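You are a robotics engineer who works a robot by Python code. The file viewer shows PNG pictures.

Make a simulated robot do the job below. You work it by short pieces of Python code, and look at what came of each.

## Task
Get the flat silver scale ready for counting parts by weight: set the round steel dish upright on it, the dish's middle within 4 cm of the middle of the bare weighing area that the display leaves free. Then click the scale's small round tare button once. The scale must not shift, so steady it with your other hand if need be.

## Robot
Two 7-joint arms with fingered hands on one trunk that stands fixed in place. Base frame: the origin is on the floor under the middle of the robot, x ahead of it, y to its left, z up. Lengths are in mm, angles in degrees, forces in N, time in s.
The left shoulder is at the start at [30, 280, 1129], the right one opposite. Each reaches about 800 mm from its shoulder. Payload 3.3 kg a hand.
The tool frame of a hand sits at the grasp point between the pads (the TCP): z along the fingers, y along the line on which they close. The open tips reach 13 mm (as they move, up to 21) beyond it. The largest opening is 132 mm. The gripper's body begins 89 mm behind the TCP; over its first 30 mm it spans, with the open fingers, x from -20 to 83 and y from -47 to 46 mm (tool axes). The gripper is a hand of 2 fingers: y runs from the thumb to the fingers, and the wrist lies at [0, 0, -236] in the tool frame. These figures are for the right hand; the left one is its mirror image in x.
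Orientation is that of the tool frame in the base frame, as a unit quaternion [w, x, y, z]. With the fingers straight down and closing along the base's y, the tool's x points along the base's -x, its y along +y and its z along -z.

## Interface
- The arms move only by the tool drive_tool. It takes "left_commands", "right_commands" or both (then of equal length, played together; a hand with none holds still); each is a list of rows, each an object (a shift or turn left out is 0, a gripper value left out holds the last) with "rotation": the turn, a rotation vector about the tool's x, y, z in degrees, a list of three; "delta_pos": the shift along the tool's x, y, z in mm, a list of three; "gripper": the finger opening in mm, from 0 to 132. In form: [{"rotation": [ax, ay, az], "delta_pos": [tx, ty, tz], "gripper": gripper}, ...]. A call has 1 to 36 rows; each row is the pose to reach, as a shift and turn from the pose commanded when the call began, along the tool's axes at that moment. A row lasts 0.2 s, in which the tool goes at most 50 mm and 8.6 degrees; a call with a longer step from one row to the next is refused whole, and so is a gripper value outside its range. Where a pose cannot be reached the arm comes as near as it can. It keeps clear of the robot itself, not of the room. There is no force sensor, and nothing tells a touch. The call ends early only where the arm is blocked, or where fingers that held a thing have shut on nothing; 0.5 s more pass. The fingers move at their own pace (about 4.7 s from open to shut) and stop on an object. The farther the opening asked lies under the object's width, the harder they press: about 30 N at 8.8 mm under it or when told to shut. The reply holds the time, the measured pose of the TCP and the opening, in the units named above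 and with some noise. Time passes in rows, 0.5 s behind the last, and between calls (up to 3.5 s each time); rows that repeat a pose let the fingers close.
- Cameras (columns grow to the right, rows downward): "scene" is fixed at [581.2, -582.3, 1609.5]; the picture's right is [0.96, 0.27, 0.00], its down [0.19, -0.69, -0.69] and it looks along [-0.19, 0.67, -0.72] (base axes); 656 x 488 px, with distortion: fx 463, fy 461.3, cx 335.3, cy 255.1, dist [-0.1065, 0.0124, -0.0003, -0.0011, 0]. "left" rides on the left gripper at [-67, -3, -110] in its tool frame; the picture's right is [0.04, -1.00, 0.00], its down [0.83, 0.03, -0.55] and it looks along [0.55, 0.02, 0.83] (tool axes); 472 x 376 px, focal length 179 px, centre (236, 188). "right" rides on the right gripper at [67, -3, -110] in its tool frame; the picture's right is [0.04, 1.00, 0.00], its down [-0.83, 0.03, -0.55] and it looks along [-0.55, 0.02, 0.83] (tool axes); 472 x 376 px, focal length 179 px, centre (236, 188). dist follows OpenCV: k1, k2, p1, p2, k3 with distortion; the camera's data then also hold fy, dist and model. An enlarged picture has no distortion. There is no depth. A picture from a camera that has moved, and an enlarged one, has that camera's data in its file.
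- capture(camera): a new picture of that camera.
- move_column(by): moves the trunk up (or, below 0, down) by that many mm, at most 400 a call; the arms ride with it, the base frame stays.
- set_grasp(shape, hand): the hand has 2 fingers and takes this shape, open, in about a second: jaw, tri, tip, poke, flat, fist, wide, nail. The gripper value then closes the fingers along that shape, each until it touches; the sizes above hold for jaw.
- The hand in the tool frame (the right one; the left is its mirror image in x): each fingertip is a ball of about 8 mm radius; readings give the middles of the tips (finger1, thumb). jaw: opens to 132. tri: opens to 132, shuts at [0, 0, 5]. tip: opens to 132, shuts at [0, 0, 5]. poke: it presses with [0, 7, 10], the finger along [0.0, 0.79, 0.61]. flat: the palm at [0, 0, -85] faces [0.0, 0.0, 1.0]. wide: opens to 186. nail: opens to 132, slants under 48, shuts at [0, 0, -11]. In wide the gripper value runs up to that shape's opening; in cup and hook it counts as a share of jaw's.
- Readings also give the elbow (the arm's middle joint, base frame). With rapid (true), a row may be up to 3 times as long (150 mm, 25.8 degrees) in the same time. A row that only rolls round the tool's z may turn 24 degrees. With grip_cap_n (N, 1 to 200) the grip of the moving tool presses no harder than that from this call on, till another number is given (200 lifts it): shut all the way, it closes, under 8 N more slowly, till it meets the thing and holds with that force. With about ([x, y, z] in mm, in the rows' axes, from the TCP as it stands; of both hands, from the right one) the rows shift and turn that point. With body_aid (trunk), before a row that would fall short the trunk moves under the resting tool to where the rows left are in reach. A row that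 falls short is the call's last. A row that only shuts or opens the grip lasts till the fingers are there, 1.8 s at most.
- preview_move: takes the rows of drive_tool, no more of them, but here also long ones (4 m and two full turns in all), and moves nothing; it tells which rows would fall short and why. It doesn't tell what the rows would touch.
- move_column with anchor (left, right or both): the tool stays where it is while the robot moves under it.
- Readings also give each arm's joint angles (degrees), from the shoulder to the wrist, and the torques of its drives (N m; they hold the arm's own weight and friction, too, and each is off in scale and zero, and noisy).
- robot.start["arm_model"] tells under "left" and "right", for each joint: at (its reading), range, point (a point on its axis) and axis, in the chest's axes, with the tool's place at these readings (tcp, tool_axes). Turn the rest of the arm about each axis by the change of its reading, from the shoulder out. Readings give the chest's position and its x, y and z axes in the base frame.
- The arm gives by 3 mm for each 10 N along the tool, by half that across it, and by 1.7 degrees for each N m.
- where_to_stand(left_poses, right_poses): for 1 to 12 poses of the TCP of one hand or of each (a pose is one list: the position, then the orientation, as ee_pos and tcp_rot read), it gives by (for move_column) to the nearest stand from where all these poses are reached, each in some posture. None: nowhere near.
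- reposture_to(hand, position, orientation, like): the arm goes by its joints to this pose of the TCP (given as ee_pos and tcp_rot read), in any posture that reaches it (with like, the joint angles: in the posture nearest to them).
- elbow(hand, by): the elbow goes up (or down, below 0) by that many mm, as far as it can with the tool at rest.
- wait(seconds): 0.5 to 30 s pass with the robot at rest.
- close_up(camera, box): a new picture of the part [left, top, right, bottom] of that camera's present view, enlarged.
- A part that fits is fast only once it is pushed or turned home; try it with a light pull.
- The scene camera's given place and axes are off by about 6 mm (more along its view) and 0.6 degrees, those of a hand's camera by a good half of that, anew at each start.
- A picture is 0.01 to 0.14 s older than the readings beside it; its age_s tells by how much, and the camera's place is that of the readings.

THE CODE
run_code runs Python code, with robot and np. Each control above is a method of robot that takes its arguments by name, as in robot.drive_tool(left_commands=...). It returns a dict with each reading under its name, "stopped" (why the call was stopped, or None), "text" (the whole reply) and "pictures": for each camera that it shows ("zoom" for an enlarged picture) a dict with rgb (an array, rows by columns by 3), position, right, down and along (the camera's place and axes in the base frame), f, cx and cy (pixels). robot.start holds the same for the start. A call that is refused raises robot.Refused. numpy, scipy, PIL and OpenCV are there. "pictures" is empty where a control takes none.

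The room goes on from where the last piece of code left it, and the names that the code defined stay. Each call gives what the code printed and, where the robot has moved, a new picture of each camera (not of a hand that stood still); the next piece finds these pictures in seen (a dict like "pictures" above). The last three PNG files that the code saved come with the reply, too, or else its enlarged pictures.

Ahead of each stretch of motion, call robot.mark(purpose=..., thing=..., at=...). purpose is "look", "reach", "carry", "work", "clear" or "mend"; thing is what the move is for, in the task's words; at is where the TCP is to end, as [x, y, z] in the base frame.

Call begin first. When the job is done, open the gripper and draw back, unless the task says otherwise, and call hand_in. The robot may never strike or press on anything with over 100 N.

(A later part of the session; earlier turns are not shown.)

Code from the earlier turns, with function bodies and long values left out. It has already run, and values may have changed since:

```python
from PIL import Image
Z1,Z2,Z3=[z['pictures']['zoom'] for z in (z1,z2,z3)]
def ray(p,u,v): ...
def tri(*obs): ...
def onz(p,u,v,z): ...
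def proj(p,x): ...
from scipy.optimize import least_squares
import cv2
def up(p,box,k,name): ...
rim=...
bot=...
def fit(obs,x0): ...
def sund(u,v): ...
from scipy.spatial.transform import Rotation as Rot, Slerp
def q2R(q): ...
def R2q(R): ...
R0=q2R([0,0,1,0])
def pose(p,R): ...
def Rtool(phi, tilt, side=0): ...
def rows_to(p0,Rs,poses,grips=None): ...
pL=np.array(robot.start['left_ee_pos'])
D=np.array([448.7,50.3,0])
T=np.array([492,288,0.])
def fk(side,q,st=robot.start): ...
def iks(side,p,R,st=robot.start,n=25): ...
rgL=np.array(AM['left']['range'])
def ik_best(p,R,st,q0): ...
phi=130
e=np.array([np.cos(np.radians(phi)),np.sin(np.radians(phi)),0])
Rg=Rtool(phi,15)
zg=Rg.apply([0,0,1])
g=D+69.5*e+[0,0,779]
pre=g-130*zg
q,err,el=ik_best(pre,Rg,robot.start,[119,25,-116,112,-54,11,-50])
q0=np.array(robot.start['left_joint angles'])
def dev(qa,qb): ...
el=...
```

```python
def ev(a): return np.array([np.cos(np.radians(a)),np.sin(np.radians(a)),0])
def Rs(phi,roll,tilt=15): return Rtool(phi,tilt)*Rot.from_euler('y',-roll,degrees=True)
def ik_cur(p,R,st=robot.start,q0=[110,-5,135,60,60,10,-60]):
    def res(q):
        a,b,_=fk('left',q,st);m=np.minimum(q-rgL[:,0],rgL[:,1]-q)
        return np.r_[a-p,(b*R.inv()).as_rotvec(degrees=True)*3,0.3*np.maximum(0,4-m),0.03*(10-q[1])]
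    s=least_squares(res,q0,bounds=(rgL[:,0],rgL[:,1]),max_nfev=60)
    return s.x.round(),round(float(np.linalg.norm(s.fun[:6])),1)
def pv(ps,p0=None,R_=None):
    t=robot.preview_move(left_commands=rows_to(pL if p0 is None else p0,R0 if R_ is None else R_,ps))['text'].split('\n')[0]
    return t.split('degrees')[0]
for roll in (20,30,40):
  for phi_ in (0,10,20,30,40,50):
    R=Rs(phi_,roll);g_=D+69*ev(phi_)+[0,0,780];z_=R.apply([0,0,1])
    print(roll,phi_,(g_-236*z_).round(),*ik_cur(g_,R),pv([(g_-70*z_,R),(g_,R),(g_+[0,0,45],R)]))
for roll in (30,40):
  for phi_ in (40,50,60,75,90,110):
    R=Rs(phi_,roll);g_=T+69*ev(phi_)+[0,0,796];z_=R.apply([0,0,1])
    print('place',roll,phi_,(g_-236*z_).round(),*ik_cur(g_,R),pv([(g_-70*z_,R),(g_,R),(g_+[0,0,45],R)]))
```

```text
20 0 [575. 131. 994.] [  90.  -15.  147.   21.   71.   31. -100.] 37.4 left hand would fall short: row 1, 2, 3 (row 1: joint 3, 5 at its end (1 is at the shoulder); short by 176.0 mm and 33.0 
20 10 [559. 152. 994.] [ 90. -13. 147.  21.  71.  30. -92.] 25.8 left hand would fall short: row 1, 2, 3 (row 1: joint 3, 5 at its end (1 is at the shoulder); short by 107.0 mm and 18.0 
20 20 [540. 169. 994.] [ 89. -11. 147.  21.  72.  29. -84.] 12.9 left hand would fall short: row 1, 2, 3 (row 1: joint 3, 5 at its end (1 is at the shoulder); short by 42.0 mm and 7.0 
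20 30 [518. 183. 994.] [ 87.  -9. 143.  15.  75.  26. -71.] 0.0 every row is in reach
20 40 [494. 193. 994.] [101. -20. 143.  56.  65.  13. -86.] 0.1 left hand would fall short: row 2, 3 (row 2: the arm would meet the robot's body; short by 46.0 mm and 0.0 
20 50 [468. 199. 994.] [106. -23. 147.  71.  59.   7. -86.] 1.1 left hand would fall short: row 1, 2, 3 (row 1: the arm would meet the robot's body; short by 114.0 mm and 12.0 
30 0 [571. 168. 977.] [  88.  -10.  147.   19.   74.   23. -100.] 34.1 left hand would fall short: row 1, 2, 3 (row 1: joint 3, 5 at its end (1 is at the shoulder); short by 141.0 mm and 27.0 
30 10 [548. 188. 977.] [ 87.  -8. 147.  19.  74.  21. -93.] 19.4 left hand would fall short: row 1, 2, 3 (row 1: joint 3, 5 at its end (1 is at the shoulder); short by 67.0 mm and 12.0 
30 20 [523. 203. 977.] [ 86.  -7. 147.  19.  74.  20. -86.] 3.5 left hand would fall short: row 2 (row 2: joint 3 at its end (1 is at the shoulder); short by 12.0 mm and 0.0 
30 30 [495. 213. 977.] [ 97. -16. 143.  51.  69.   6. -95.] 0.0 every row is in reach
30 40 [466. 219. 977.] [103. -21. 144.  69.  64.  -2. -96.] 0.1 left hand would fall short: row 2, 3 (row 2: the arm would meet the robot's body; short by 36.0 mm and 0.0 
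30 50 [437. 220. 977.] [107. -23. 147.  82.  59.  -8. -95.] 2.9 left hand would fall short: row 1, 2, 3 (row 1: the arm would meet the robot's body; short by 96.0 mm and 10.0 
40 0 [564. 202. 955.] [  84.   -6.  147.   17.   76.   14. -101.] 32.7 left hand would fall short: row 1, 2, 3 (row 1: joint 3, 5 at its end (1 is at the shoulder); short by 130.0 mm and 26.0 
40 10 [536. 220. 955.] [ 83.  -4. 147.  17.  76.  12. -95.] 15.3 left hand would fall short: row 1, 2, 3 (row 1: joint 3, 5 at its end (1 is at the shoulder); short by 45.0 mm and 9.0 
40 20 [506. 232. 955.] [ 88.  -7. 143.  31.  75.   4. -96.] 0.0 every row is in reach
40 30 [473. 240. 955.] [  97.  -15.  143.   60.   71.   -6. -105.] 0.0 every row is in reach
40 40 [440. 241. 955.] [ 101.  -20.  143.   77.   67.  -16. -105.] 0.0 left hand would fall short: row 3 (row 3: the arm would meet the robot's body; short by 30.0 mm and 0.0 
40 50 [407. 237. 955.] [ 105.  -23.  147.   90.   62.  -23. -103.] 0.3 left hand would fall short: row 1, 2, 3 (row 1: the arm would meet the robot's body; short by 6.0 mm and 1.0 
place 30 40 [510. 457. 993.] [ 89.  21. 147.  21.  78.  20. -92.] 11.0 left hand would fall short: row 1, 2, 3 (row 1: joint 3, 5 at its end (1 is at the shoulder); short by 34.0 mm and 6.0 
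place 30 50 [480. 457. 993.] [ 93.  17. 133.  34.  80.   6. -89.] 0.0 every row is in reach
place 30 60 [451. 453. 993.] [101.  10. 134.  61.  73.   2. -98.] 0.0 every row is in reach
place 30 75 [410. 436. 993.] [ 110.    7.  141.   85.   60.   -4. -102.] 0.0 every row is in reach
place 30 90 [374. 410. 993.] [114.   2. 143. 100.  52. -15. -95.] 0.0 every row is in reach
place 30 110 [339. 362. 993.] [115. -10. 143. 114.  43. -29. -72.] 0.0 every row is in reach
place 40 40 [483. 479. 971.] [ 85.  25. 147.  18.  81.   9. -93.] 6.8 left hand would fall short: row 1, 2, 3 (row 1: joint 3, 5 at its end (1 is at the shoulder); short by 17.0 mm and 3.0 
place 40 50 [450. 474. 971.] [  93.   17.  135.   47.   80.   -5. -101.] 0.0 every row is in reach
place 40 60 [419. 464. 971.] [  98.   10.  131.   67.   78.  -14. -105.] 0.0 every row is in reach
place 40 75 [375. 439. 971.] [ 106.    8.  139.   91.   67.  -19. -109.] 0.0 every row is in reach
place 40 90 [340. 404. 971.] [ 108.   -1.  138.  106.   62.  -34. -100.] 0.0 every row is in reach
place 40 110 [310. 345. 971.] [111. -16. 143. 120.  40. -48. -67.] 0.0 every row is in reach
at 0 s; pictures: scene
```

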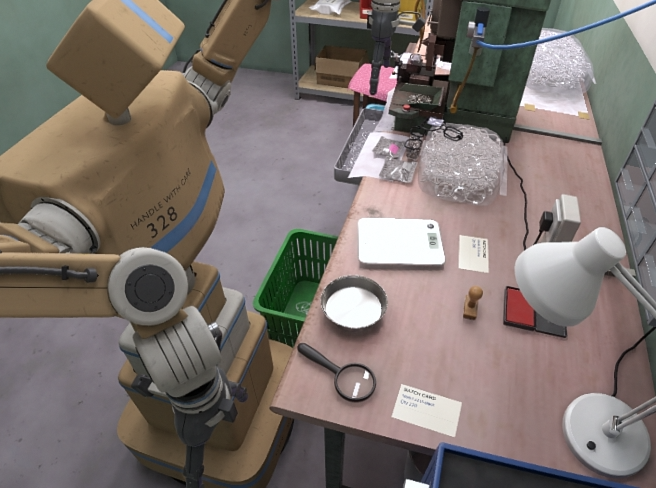

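```python
cmd={'p':pL.copy(),'R':R0}
def ease(n): 
    s=np.arange(1,n+1)/n;return 0.5-0.5*np.cos(np.pi*s)
def line(p1,R1,n,p0=None,Ra=None):
    p0=cmd['p'] if p0 is None else p0;Ra=cmd['R'] if Ra is None else Ra
    sl=Slerp([0,1],Rot.concatenate([Ra,R1]))
    return [(p0+(np.array(p1,float)-p0)*s,sl(min(s,1))) for s in ease(n)]
def chk(ps): return robot.preview_move(left_commands=rows_to(cmd['p'],cmd['R'],ps))['text']
def go(ps,grips=None,**kw):
    global last
    last=robot.drive_tool(left_commands=rows_to(cmd['p'],cmd['R'],ps,grips),**kw)
    cmd['p'],cmd['R']=np.array(ps[-1][0],float),ps[-1][1]
    print('stopped',last['stopped'],'| cmd',cmd['p'].round(1),'rot err',(cmd['R'].inv()*q2R(last['left_tcp_rot'])).as_rotvec(degrees=True).round(1))
    print('\n'.join(l for l in last['text'].split('\n') if not l.startswith('right')))
    return last
Rg=Rs(28,37);zg=Rg.apply([0,0,1])
g=D+69*ev(28)+[0,0,778]-5*zg
pre=g-55*zg
ps=line(pre,Rg,17)
t=chk(ps+[(g,Rg),(g+[0,0,40],Rg)]);print(t)
for d in ([6,0,0],[-6,0,0],[0,-6,0],[0,0,-6]): print(d,chk(ps+[(g+d,Rg)]).split('\n')[0])
if t.startswith('every'):
    robot.mark(purpose='reach',thing='round steel dish',at=[float(a) for a in g])
    go(ps,[28]*len(ps))
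```

```text
every row is in reach
left fingertips at the last pose, as now bent (base frame): [[570.0, 115.0, 800.0], [443.0, 48.0, 839.0]]
[6, 0, 0] every row is in reach
[-6, 0, 0] every row is in reach
[0, -6, 0] every row is in reach
[0, 0, -6] every row is in reach
stopped None | cmd [503.6 120.4 824.3] rot err [0.1 0.2 0.1]
time: 3.9
left_ee_pos: [502.3, 118.4, 824.4]
left_tcp_rot: [0.204, 0.45, 0.827, -0.268]
left_grip_width: 26.8
left_shape: jaw
left_fingertips: [[-0.3, 22.5, 6.1], [0.2, -22.5, 5.3]]
left_joint angles: [106.6, -10.6, 147.6, 68.4, 72.4, 5.0, -111.7]
left_joint torques: [15.66, 0.25, -2.05, -1.58, 0.67, -0.41, 0.03]
left_elbow: [317.0, 245.0, 1175.0]
left joints allow a turn about the tool's z of: [70.0, -280.0]
trunk travel left (down, up): [-411.0, 350.0]
chest position: [15.2, -1.4, 1129.1]
chest axes: [[0.9987, 0.0, -0.0515], [0.0, 1.0, 0.001], [0.0515, -0.001, 0.9987]]
at 4 s; pictures: scene, left
```

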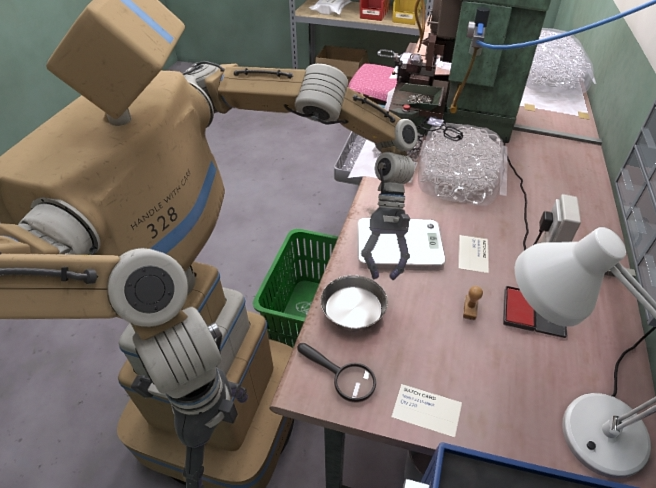

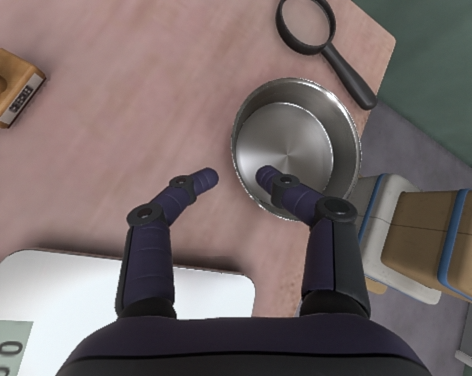

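```python
H1=robot.close_up(camera='left',box=[185,68,385,228])['pictures']['zoom']
Z7=robot.close_up(camera='scene',box=[305,230,445,340])['pictures']['zoom']
def circ(c,r,z,n=60): return [np.array([c[0]+r*np.cos(a),c[1]+r*np.sin(a),z]) for a in np.linspace(0,2*np.pi,n,endpoint=False)]
def draw(p,sets,name,k=2):
    im=cv2.resize(np.ascontiguousarray(p['rgb']),None,fx=k,fy=k,interpolation=cv2.INTER_CUBIC)
    for pts,col in sets:
        for x in pts:
            u,v=proj(p,x)*k;cv2.circle(im,(int(round(u)),int(round(v))),2,col,-1)
    Image.fromarray(im).save(name)
def tips(r): return [np.array(r['left_ee_pos'])+q2R(r['left_tcp_rot']).apply(t) for t in r['left_fingertips']]
sets=[(circ(D,74.8,791.5),(255,0,0)),(circ(D,63.1,762),(0,255,0)),(tips(last),(255,255,0))]
print(tips(last),H1['position'])
draw(H1,sets,'a.png');draw(Z7,sets,'b.png')
```

```text
[array([522.25001215, 124.53887069, 814.01437138]), array([483.49816436, 105.0503483 , 826.03026867])] [523.7 143.3 949. ]
at 4 s; pictures: a.png, b.png
```

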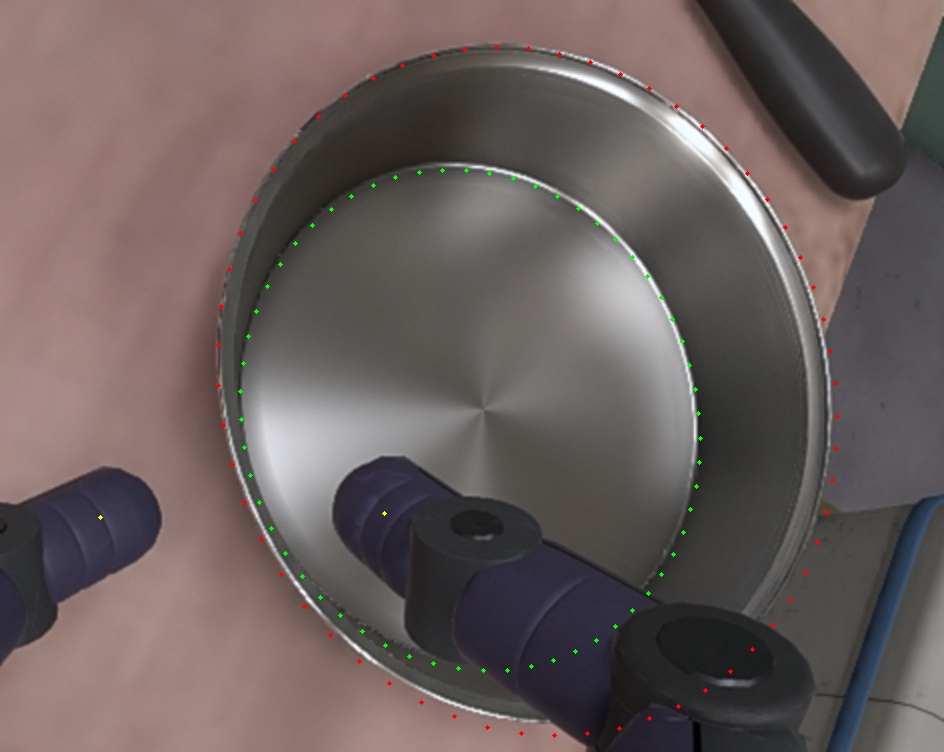

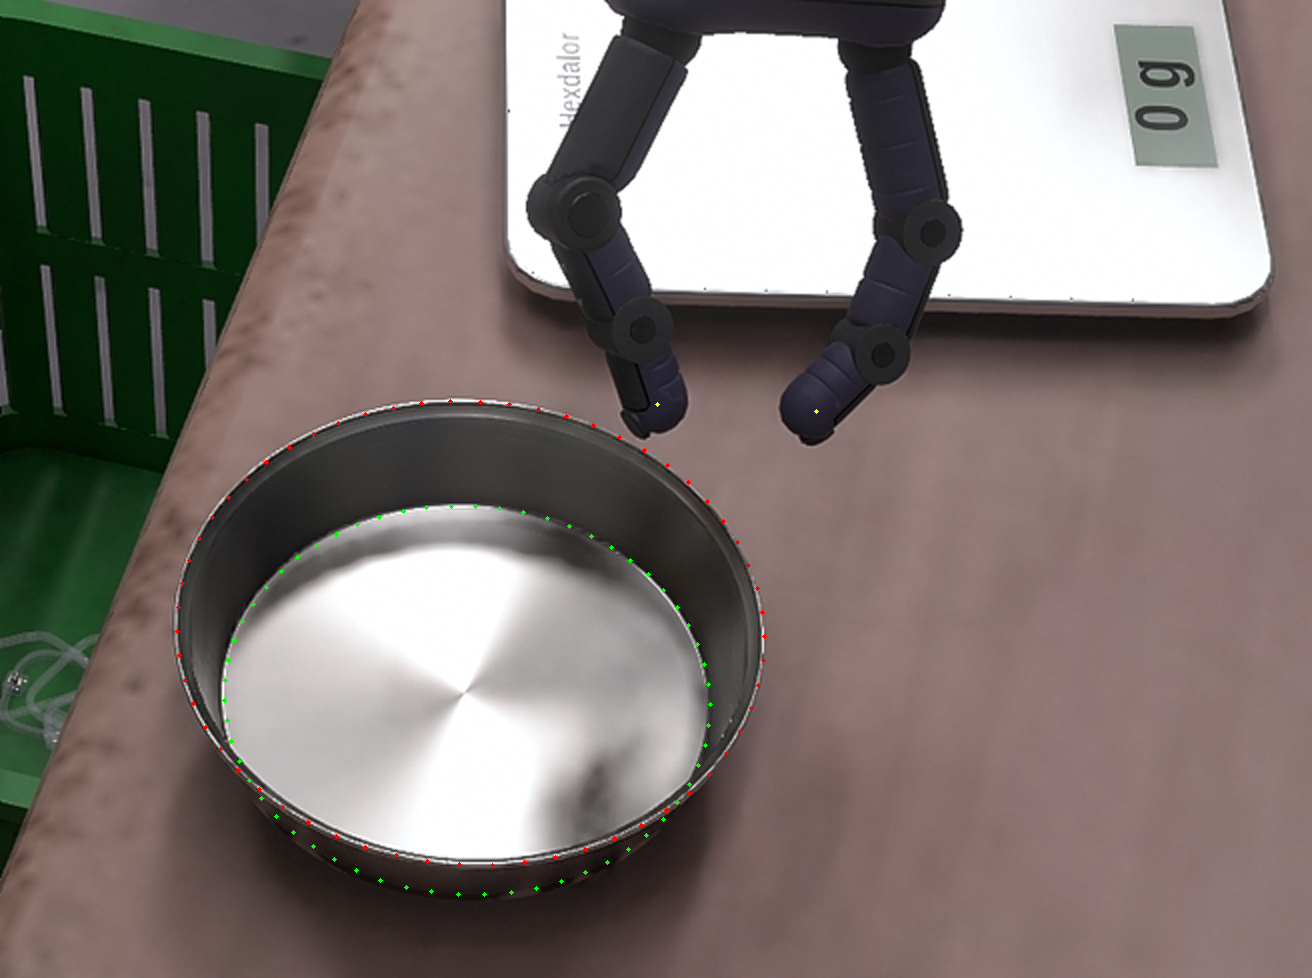

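```python
h=lambda L:[(u/2,v/2) for u,v in L]
rim2={'Z2':rim['Z2'],'H':(H1,h([(490,43),(217,350),(832,390),(520,722),(360,653),(300,128),(735,165),(790,572),(262,530)]))}
bot2={'Z2':bot['Z2'],'H':(H1,h([(450,164),(241,390),(698,430),(320,210),(610,232),(320,590)]))}
band={'Z':(Z7,h([(455,419),(194,620),(748,620),(300,465),(620,462)])),'H':(H1,h([(490,68),(806,400),(232,320),(480,690),(720,190)]))}
print(fit(rim2,[450,50,791,75]));print(fit(bot2,[450,50,761,63]));print(fit(band,[450,50,786,70]))
print(tri((Z2,320,288),(H1,242.5,204.5)))
```

```text
(array([449.4,  50. , 791.7,  74.2]), array([ 1.4,  1.6,  0. , -0.2,  1.3,  0.1,  0.6, -0.7,  0.7,  0.2, -0.2,
       -1.1, -0.7,  0.7, -1. , -2.2, -0.5]))
(array([449. ,  49.9, 762.5,  63.3]), array([ 0.8,  0.5, -0.6,  0.3,  0.3,  0.5, -0.2, -1. ,  0.8, -0.6, -0.8]))
(array([449.6,  49.9, 788.3,  70.5]), array([ 1.5,  1. ,  0.2,  0.7, -0.6,  0.8, -0.3,  0.4, -2.2, -1.4]))
(array([449.2,  49.3, 762.9]), [0.8, 0.8])
at 4 s; pictures: none, as the robot has not moved
```

```python
D=np.array([449.2,50.0,0])
g=D+68.6*ev(28)+[0,0,778]-5*zg+[0.5,0.7,0]
ps=line(g,Rg,6)
robot.mark(purpose='reach',thing='round steel dish',at=[float(a) for a in g])
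go(ps+[ps[-1]],[28,28,28,28,22,18,0])
print(tips(last))
Z8=robot.close_up(camera='scene',box=[305,245,425,340])['pictures']['zoom']
H2=robot.close_up(camera='left',box=[170,80,440,295])['pictures']['zoom']
sets=[(circ(D,74.8,791.5),(255,0,0)),(circ(D,63.1,762),(0,255,0)),(tips(last),(255,255,0))]
draw(H2,sets,'a.png');draw(Z8,sets,'b.png')
```

```text
stopped None | cmd [509.8  86.  781.9] rot err [-0.2  0.2  0. ]
time: 7.2
left_ee_pos: [507.2, 85.9, 783.5]
left_tcp_rot: [0.205, 0.449, 0.828, -0.266]
left_grip_width: 0.1
left_shape: jaw
left_fingertips: [[0.6, 6.7, 5.0], [-0.4, -6.0, 4.1]]
left_joint angles: [98.5, -14.5, 144.6, 59.4, 70.2, -0.6, -105.0]
left_joint torques: [16.16, 0.19, -1.82, -2.08, 0.91, -0.44, 0.06]
left_elbow: [316.1, 220.2, 1134.8]
left joints allow a turn about the tool's z of: [70.0, -270.0]
trunk travel left (down, up): [-411.0, 350.0]
chest position: [15.3, -1.6, 1129.5]
chest axes: [[0.9987, 0.0001, -0.0514], [0.0, 1.0, 0.0011], [0.0514, -0.0011, 0.9987]]
[array([513.10807927,  86.20795927, 777.56284914]), array([502.70181786,  80.35370323, 782.09467102])]
at 7 s; pictures: scene, left, a.png, b.png
```

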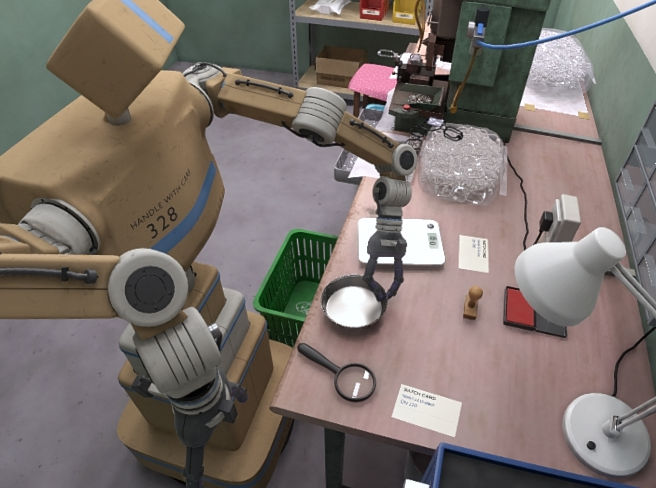

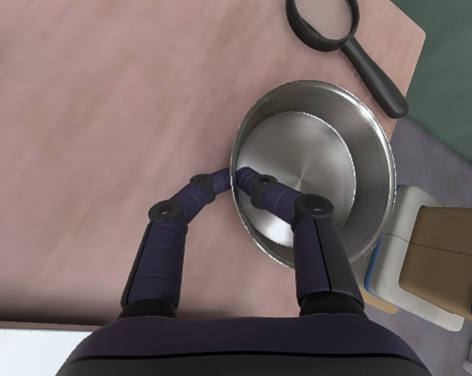

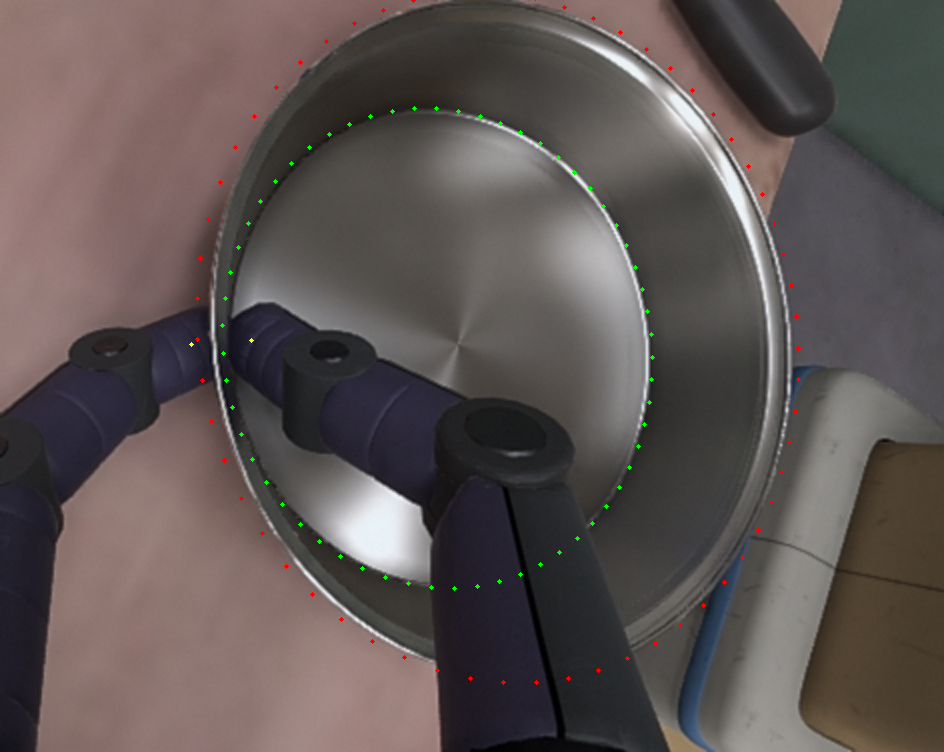

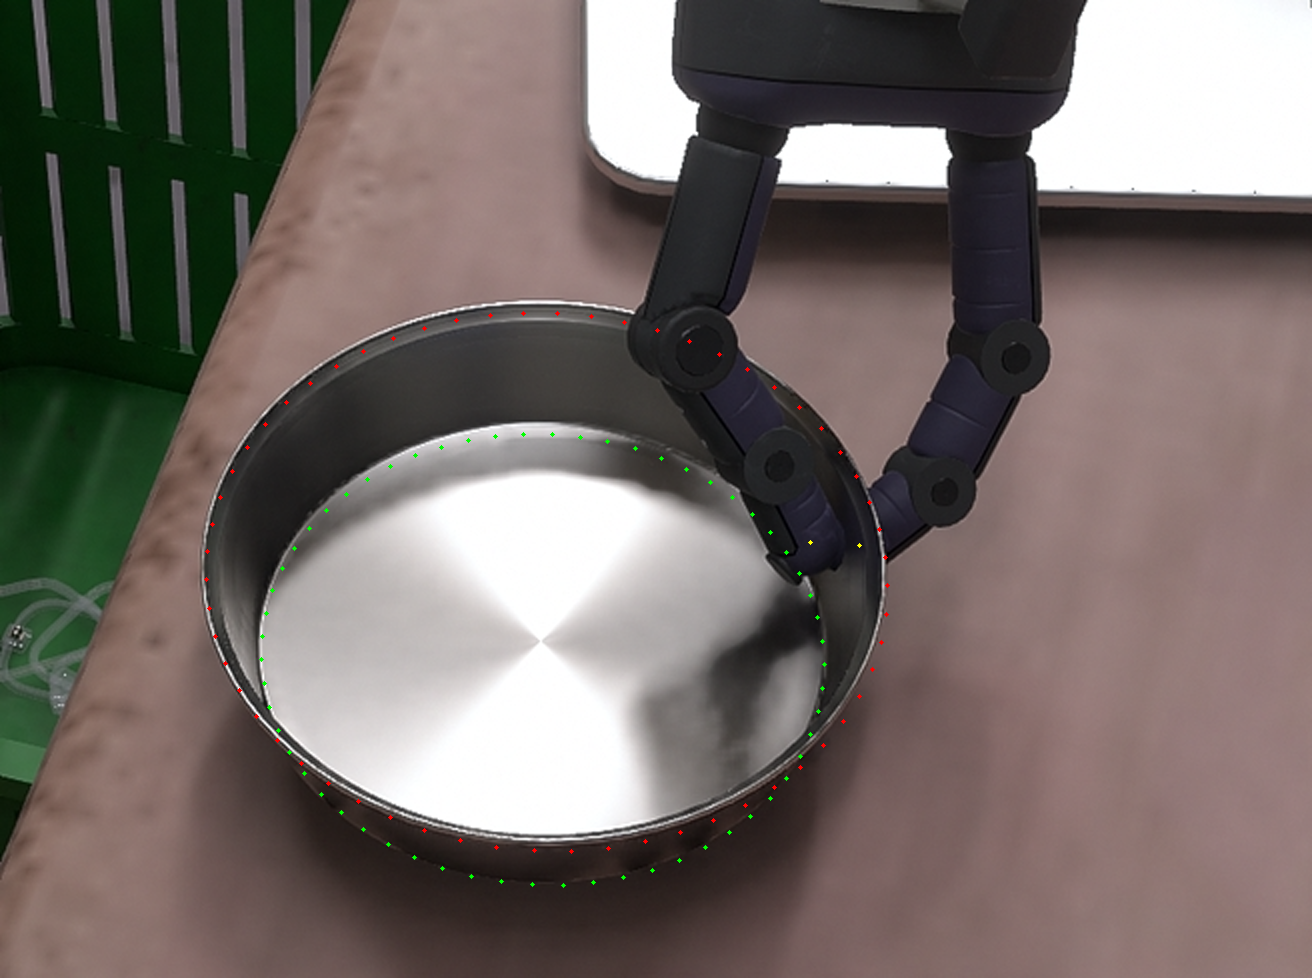

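```python
ps=line(cmd['p']+[0,12,55],Rg,6)
t=chk(ps);print(t)
if t.startswith('every'):
    robot.mark(purpose='carry',thing='round steel dish',at=[float(a) for a in T+69*ev(72)+[0,0,797]])
    go(ps)
    Z9=robot.close_up(camera='scene',box=[300,230,425,330])['pictures']['zoom']
    H3=robot.close_up(camera='left',box=[170,80,440,295])['pictures']['zoom']
    sets=[(circ(D+[0,14,0],74.8,791.5+55),(255,0,0)),(circ(D+[0,14,0],63.1,762+55),(0,255,0)),(tips(last),(255,255,0))]
    draw(H3,sets,'a.png');draw(Z9,sets,'b.png')
```

```text
every row is in reach
left fingertips at the last pose, as now bent (base frame): [[513.0, 97.0, 833.0], [502.0, 92.0, 837.0]]
stopped None | cmd [509.8  98.  836.9] rot err [-0.1  0.2  0.3]
time: 8.9
left_ee_pos: [507.6, 97.2, 839.3]
left_tcp_rot: [0.206, 0.451, 0.827, -0.266]
left_grip_width: 0.1
left_shape: jaw
left_fingertips: [[0.0, 5.4, 4.2], [0.2, -6.7, 4.7]]
left_joint angles: [106.5, -15.5, 141.6, 65.6, 76.3, 0.6, -104.9]
left_joint torques: [16.29, 1.62, -1.89, -2.53, 1.18, -0.7, 0.26]
left_elbow: [314.3, 221.0, 1174.9]
left joints allow a turn about the tool's z of: [70.0, -270.0]
trunk travel left (down, up): [-411.0, 350.0]
chest position: [15.4, -1.5, 1129.4]
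chest axes: [[0.9987, 0.0001, -0.0515], [0.0, 1.0, 0.0011], [0.0515, -0.0011, 0.9987]]
at 9 s; pictures: scene, left, a.png, b.png
```

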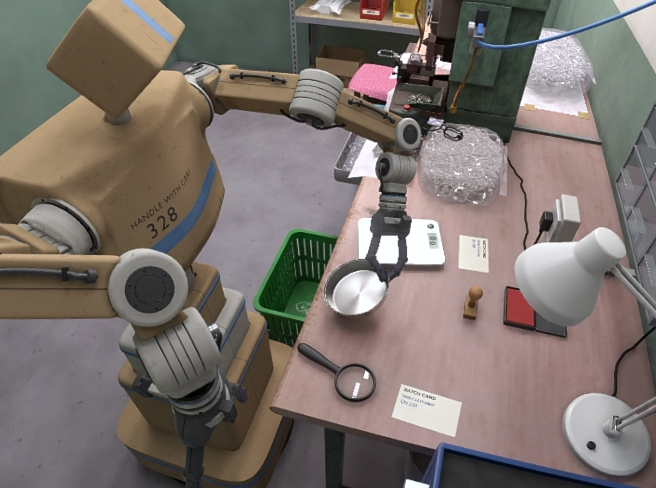

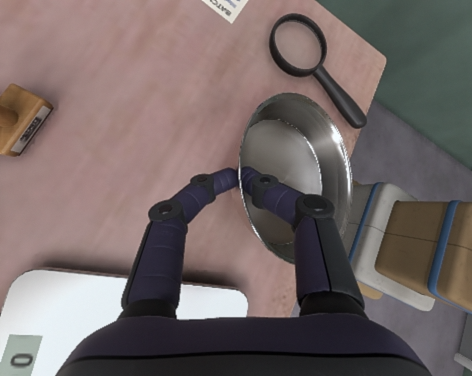

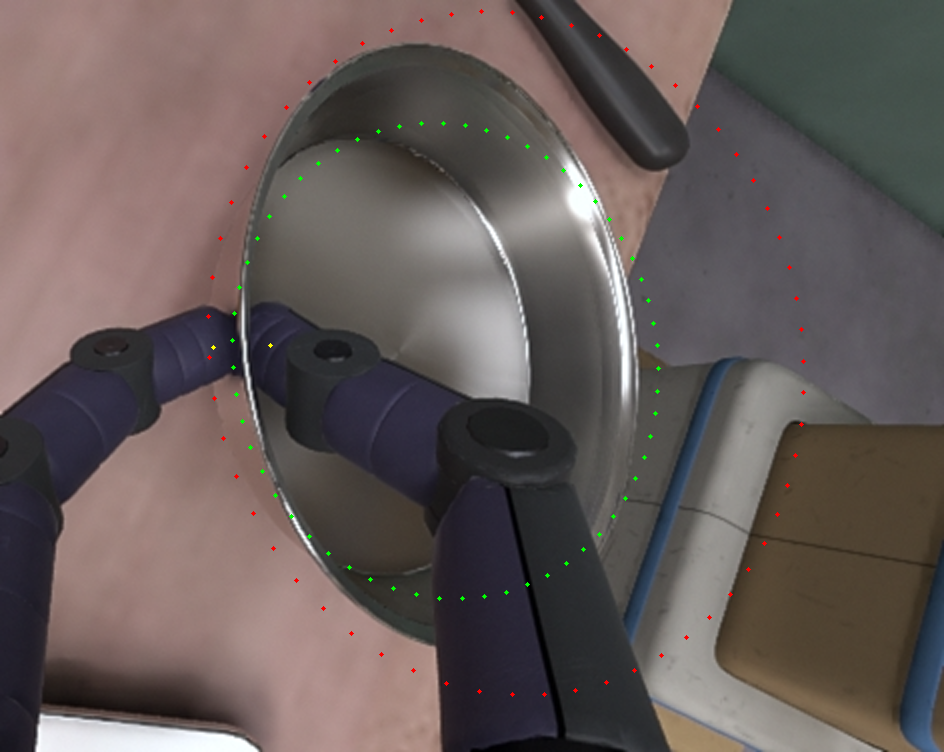

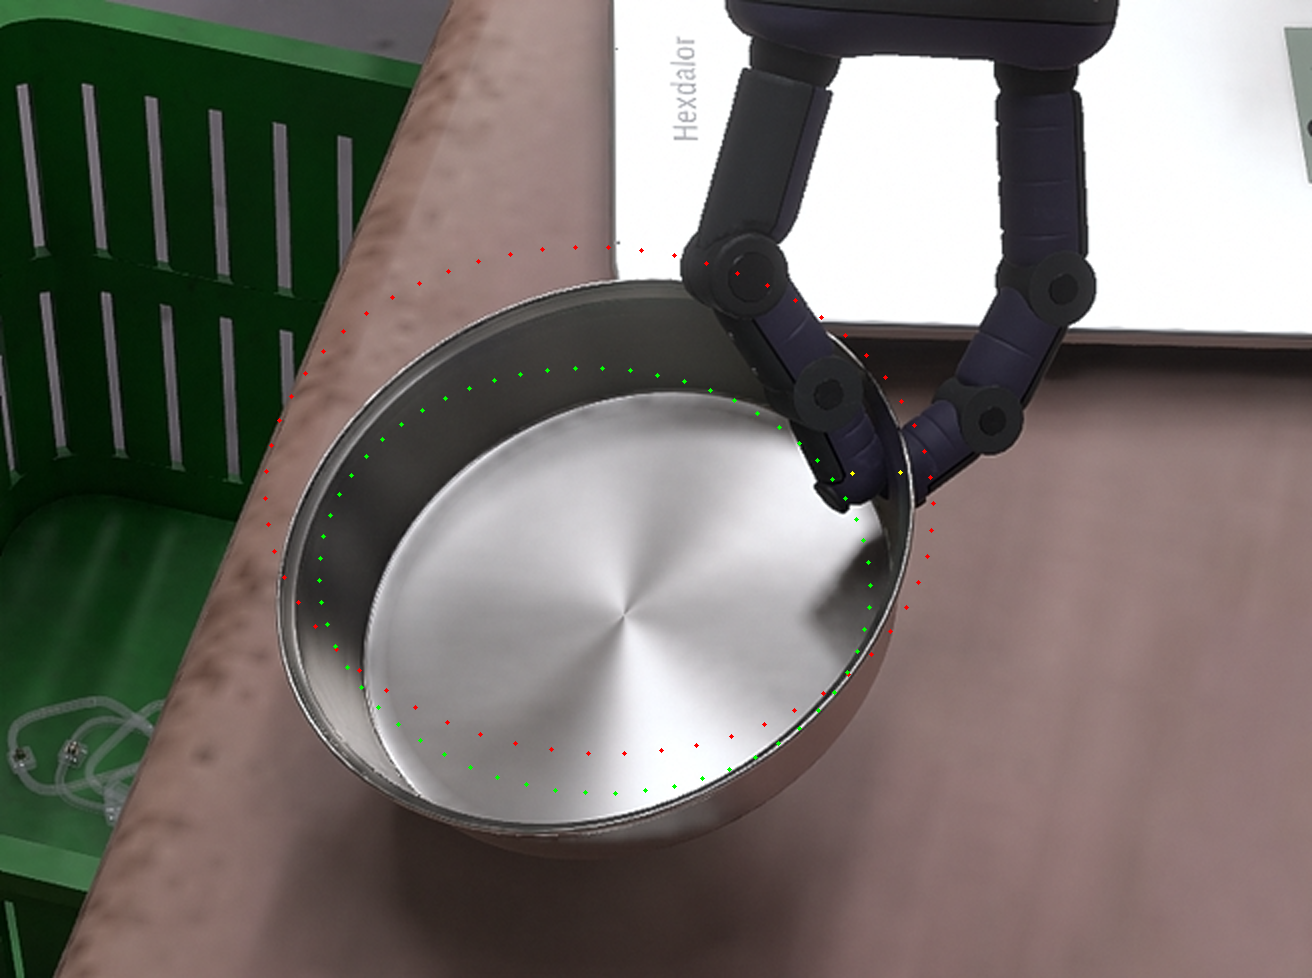

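```python
def fitdish(rims,bots,cens,x0):
    def frame(x):
        n=np.array([x[3],x[4],1.]);n/=np.linalg.norm(n);return x[:3],n
    def res(x):
        c,n=frame(x);r=[]
        for obs,hh,rad in ((rims,29.2,74.7),(bots,0,63.3)):
            cc=c+hh*n
            for p,pts in obs:
                for u,v in pts:
                    o,d=ray(p,u,v);q=o+d*((cc-o)@n)/(d@n);r.append(np.linalg.norm(q-cc)-rad)
        for p,(u,v) in cens:
            o,d=ray(p,u,v);r+=list(np.cross(c-o,d))
        return r
    s=least_squares(res,x0);c,n=frame(s.x)
    tl=np.degrees(np.arccos(n[2]))
    print('centre',c.round(1),'n',n.round(3),'tilt',tl.round(1),'az',np.degrees(np.arctan2(n[1],n[0])).round(),'low inner edge z',(c[2]-63.3*np.sin(np.radians(tl))).round(1),'rms',np.std(s.fun).round(2))
    return c,n
c,n=fitdish([(Z9,h([(650,279),(277,600),(550,835),(914,500),(400,370),(800,720),(350,760)])),(H3,h([(410,43),(240,320),(638,380),(290,520),(570,160),(290,115),(400,630)]))],
 [(Z9,h([(670,392),(364,660),(450,480)])),(H3,h([(360,138),(528,370),(480,215)]))],[(Z9,(312,307.5)),(H3,(198,180))],[460,70,795,-.3,-.15])
tp=np.mean(tips(last),0);print(tp,'height in dish',(tp-c)@n,'radius',np.linalg.norm(np.cross(tp-c,n)))
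for i in range(2):
    a=robot.close_up(camera='scene',box=[300,230,425,330]);print(a.get('time'),np.abs(a['pictures']['zoom']['rgb'].astype(int)-Z9['rgb']).mean())
```

```text
centre [456.8  67.7 799.8] n [-0.288 -0.175  0.941] tilt 19.7 az -149.0 low inner edge z 778.4 rms 1.29
[507.44161738  94.18657081 835.96396051] height in dish 14.834960289784386 radius 65.95558706673458
None 0.7731796681463747
None 0.7733157929738806
at 9 s; pictures: 122_zoom.png, 123_zoom.png
```

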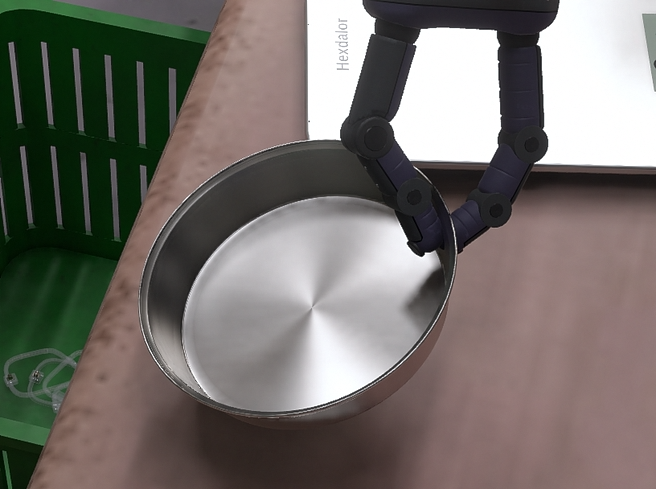

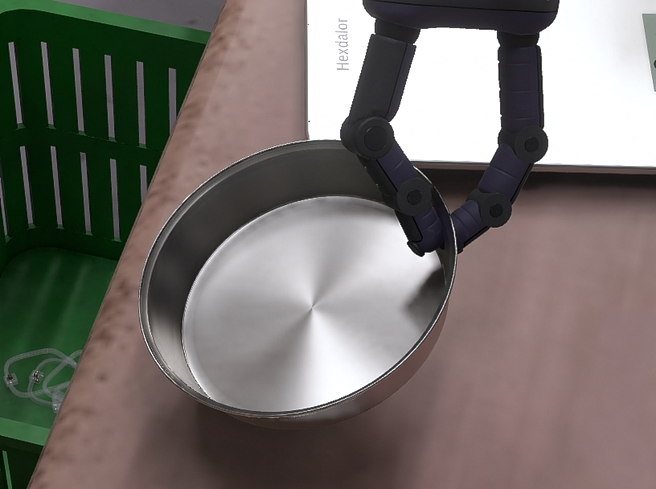

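```python
H4=robot.close_up(camera='left',box=[0,296,100,376])['pictures']['zoom']
H5=robot.close_up(camera='left',box=[175,0,275,80])['pictures']['zoom']
Z10=robot.close_up(camera='scene',box=[375,370,480,448])['pictures']['zoom']
```

```text
at 9 s; pictures: 124_zoom.png, 125_zoom.png, 126_zoom.png
```

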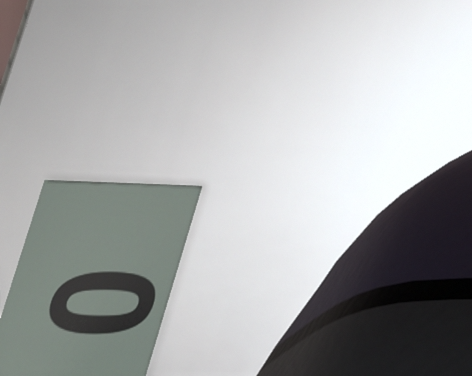

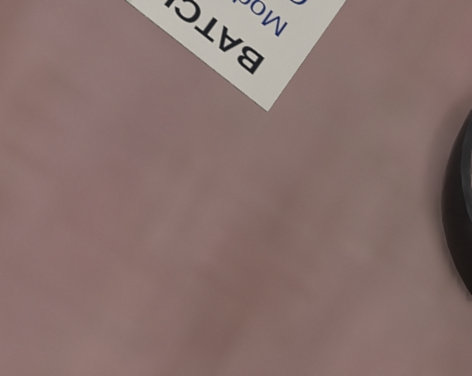

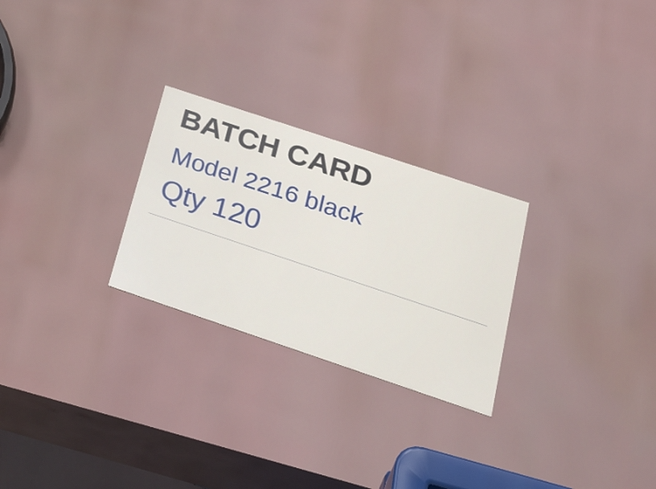

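```python
print('card',tri((Z10,165,85.5),(H5,268,111)))
print('d3',tri((Z1,510,293),(H4,44.5,180.5)),'d4',tri((Z1,459,291),(H4,202,186)))
Rp_=Rs(70,37,20);zp=Rp_.apply([0,0,1])
pin=T+66*ev(73)
above=pin-4*ev(73)+[0,0,850]-5*zp
def bez(P,R1,n):
    sl=Slerp([0,1],Rot.concatenate([cmd['R'],R1]));P=[cmd['p']]+[np.array(a,float) for a in P];out=[]
    for s in ease(n):
        Q=P
        while len(Q)>1: Q=[a+(b-a)*s for a,b in zip(Q[:-1],Q[1:])]
        out.append((Q[0],sl(min(s,1))))
    return out
ps=bez([cmd['p']+[5,60,40],above+[0,-50,22]],None or Rp_,2) if False else bez([cmd['p']+[5,60,40],above+[0,-50,22],above],Rp_,15)
for p,R in ps: print(p.round())
print(chk(ps+[(pin+[0,0,790]-5*zp,Rp_)]))
```

```text
card (array([ 589.1, -103.6,  749.8]), [1.0, 1.0])
d3 (array([613.9, 288.7, 767.7]), [1.2, 1.2]) d4 (array([590.1, 280.1, 771. ]), [1.2, 1.2])
[510. 100. 838.]
[510. 106. 842.]
[511. 117. 847.]
[511. 134. 853.]
[512. 156. 859.]
[511. 182. 864.]
[511. 212. 868.]
[510. 243. 869.]
[509. 272. 868.]
[509. 298. 866.]
[508. 318. 863.]
[508. 333. 859.]
[508. 343. 856.]
[508. 348. 854.]
[508. 350. 854.]
every row is in reach
left fingertips at the last pose, as now bent (base frame): [[510.0, 356.0, 790.0], [506.0, 344.0, 794.0]]
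at 9 s; pictures: scene
```

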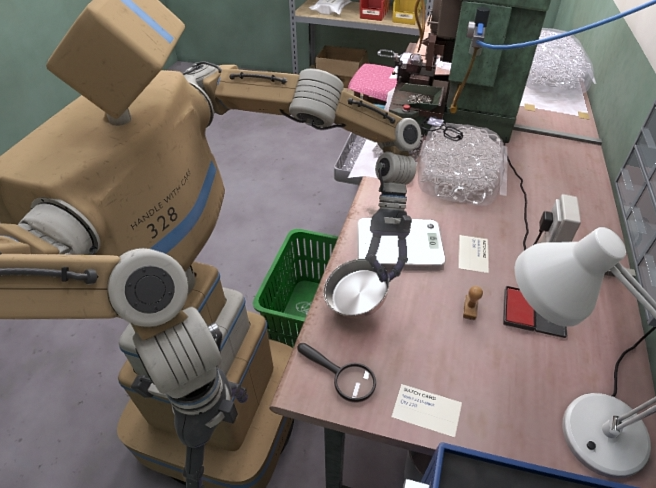

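```python
robot.mark(purpose='carry',thing='round steel dish',at=[float(a) for a in pin+[0,0,797]-5*zp])
go(ps)
Z11=robot.close_up(camera='scene',box=[340,185,465,280])['pictures']['zoom']
H6=robot.close_up(camera='left',box=[110,60,410,299])['pictures']['zoom']
sets=[(circ(T,63.1,770),(0,255,0)),(tips(last),(255,255,0))]
draw(H6,sets,'a.png');draw(Z11,sets,'b.png')
```

```text
stopped None | cmd [507.8 349.6 853.8] rot err [-0.1 -0.1 -0.1]
time: 13.0
left_ee_pos: [504.9, 348.3, 854.5]
left_tcp_rot: [0.28, 0.107, 0.929, -0.216]
left_grip_width: 0.1
left_shape: jaw
left_fingertips: [[0.0, 5.4, 4.2], [0.2, -6.7, 4.7]]
left_joint angles: [113.3, 8.3, 132.6, 88.6, 76.4, -6.3, -106.6]
left_joint torques: [15.15, -1.46, -2.72, -1.57, 1.31, -0.63, 0.17]
left_elbow: [304.7, 341.3, 1211.8]
left joints allow a turn about the tool's z of: [70.0, -280.0]
trunk travel left (down, up): [-411.0, 350.0]
chest position: [14.4, -0.1, 1128.7]
chest axes: [[0.9987, 0.0, -0.0516], [0.0, 1.0, 0.0], [0.0516, 0.0, 0.9987]]
at 13 s; pictures: scene, left, a.png, b.png
```

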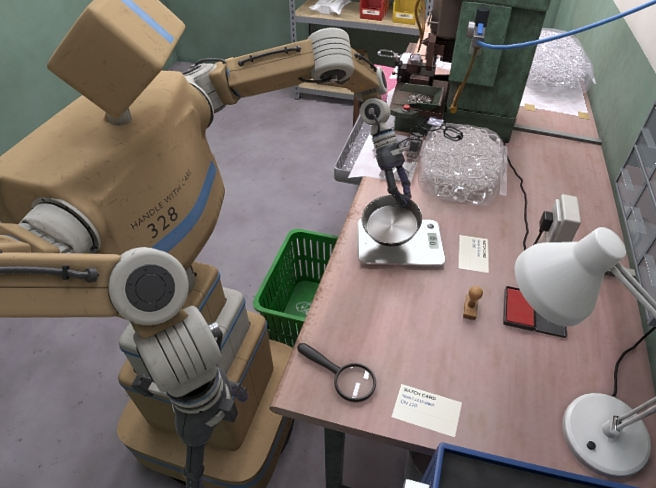

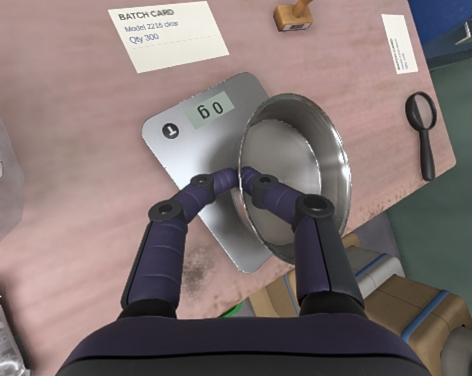

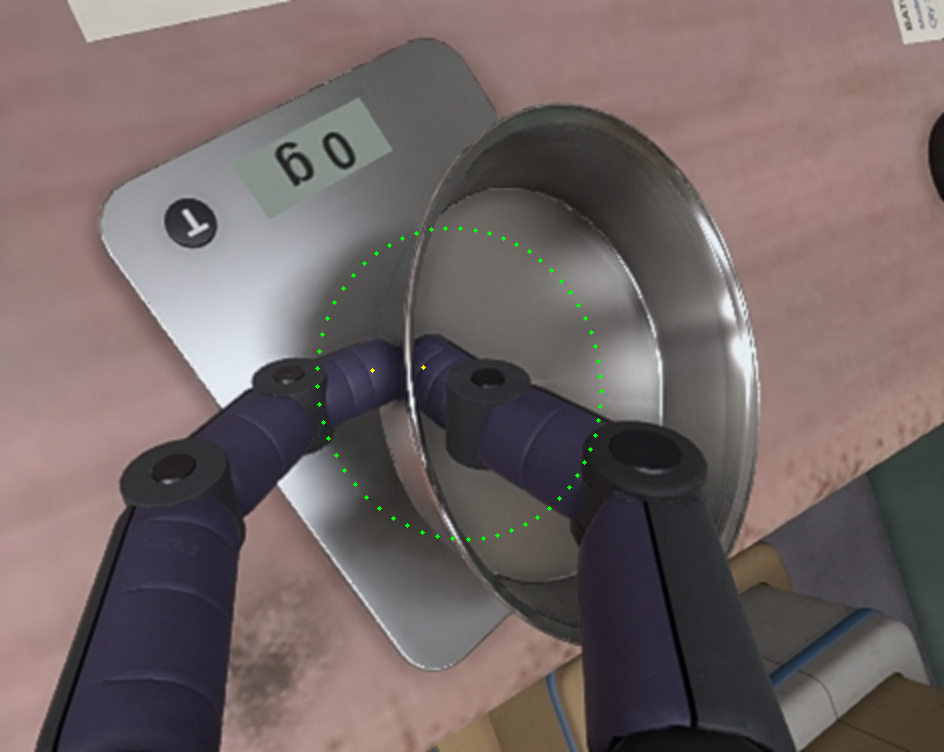

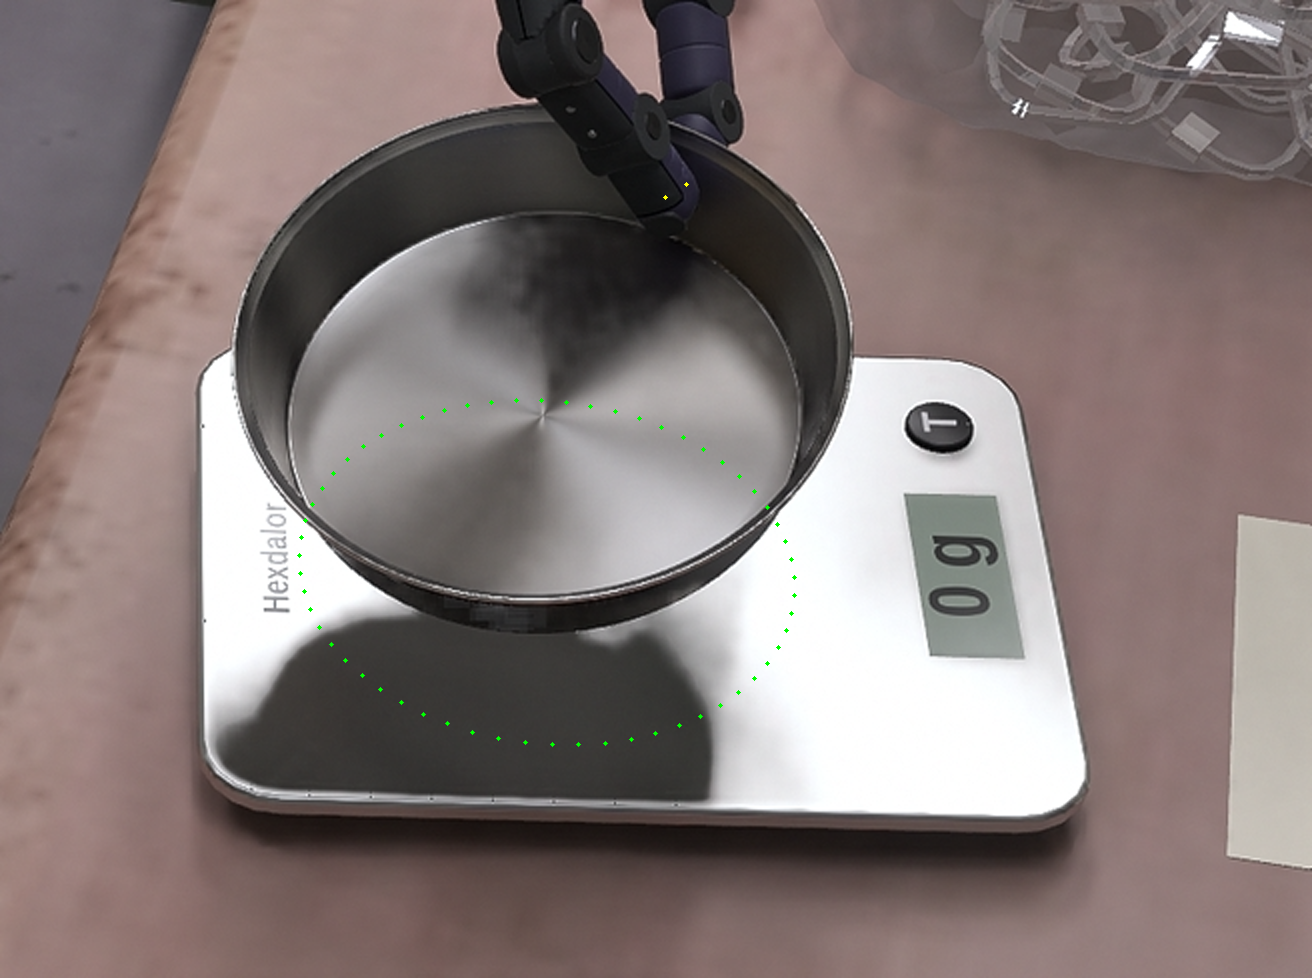

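```python
c,n=fitdish([(Z11,h([(233,350),(540,602),(853,340),(340,166),(770,175),(340,535),(760,520),(480,107)])),(H6,h([(560,103),(404,340),(760,400),(460,540),(690,190),(460,155),(560,638)]))],
 [(Z11,h([(545,212),(288,425),(800,425),(370,275)])),(H6,h([(505,187),(663,390),(610,240)]))],[(Z11,(271,207))],[490,290,820,-.1,-.25])
tp=np.mean(tips(last),0);print(tp,'height in dish',(tp-c)@n,'radius',np.linalg.norm(np.cross(tp-c,n)))
print('button',tri((Z11,939/2,424.5/2),(H6,190/2,222/2)))
for a,b in (((904,493),(269,218)),((1024,658),(360,98)),((929,655),(393,151))):
    print(tri((Z11,a[0]/2,a[1]/2),(H6,b[0]/2,b[1]/2)))
print('card',tri((Z11,1238/2,515/2),(H6,87/2,42/2)))
print(H6['position'],last['left_ee_pos'])
HB0=robot.close_up(camera='left',box=[130,100,210,164])['pictures']['zoom']
```

```text
centre [486.2 288.6 821. ] n [-0.064 -0.24   0.969] tilt 14.4 az -105.0 low inner edge z 805.3 rms 0.98
[506.72036495 345.67987306 851.3288478 ] height in dish 14.334251437733544 radius 66.23997749060622
button (array([581.5, 369.1, 769.5]), [0.4, 0.4])
(array([576.2, 341.7, 768.3]), [0.3, 0.3])
(array([613.3, 289.6, 767.9]), [0.6, 0.6])
(array([590.1, 284.1, 768.1]), [0.6, 0.6])
card (array([662.6, 377.9, 749.1]), [0.4, 0.4])
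[506.1 391.3 975.8] [504.9, 348.3, 854.5]
at 13 s; pictures: 133_zoom.png
```

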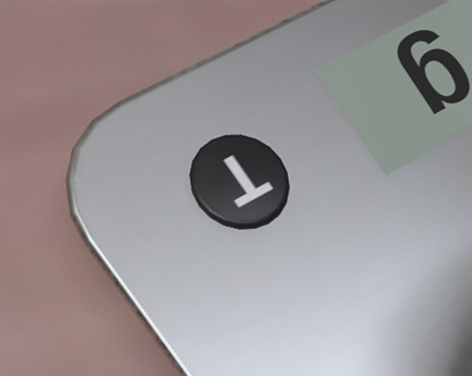

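```python
p0=cmd['p'].copy()
ps=[]
for dz in (3,9,16,22,27,32,37,42,46,50,52.5,54):
    zz=851.3-dz-768
    out=0 if zz>57.5 else np.sqrt(128.9**2-zz**2)-115.3
    ps.append((p0+np.array([4,-4,0])*min(1,dz/22)+out*ev(75)+[0,0,-dz],Rp_))
t=chk(ps);print(t)
if t.startswith('every'):
    robot.mark(purpose='carry',thing='round steel dish',at=[float(a) for a in ps[-1][0]])
    go(ps)
    Z12=robot.close_up(camera='scene',box=[340,185,465,280])['pictures']['zoom']
    H7=robot.close_up(camera='left',box=[110,60,410,299])['pictures']['zoom']
    sets=[(circ([493,289],63.3,781.5),(0,255,0)),(circ([493,289],74.7,810.7),(255,0,0)),(tips(last),(255,255,0))]
    draw(H7,sets,'a.png');draw(Z12,sets,'b.png')
```

```text
every row is in reach
left fingertips at the last pose, as now bent (base frame): [[515.0, 358.0, 796.0], [511.0, 347.0, 800.0]]
stopped None | cmd [514.4 355.5 799.8] rot err [ 0.2 -0.2 -0.4]
time: 15.8
left_ee_pos: [511.5, 354.6, 802.2]
left_tcp_rot: [0.28, 0.105, 0.929, -0.219]
left_grip_width: 0.1
left_shape: jaw
left_fingertips: [[0.0, 5.4, 4.2], [-0.3, -5.6, 4.3]]
left_joint angles: [104.3, 11.7, 136.6, 79.5, 73.6, -9.6, -104.9]
left_joint torques: [14.2, -0.97, -2.37, -1.58, 1.17, -0.23, 0.13]
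left_elbow: [310.0, 359.6, 1167.4]
left joints allow a turn about the tool's z of: [70.0, -280.0]
trunk travel left (down, up): [-411.0, 350.0]
chest position: [14.4, 0.1, 1128.7]
chest axes: [[0.9987, 0.0, -0.0515], [0.0, 1.0, -0.0002], [0.0515, 0.0002, 0.9987]]
at 16 s; pictures: scene, left, a.png, b.png
```

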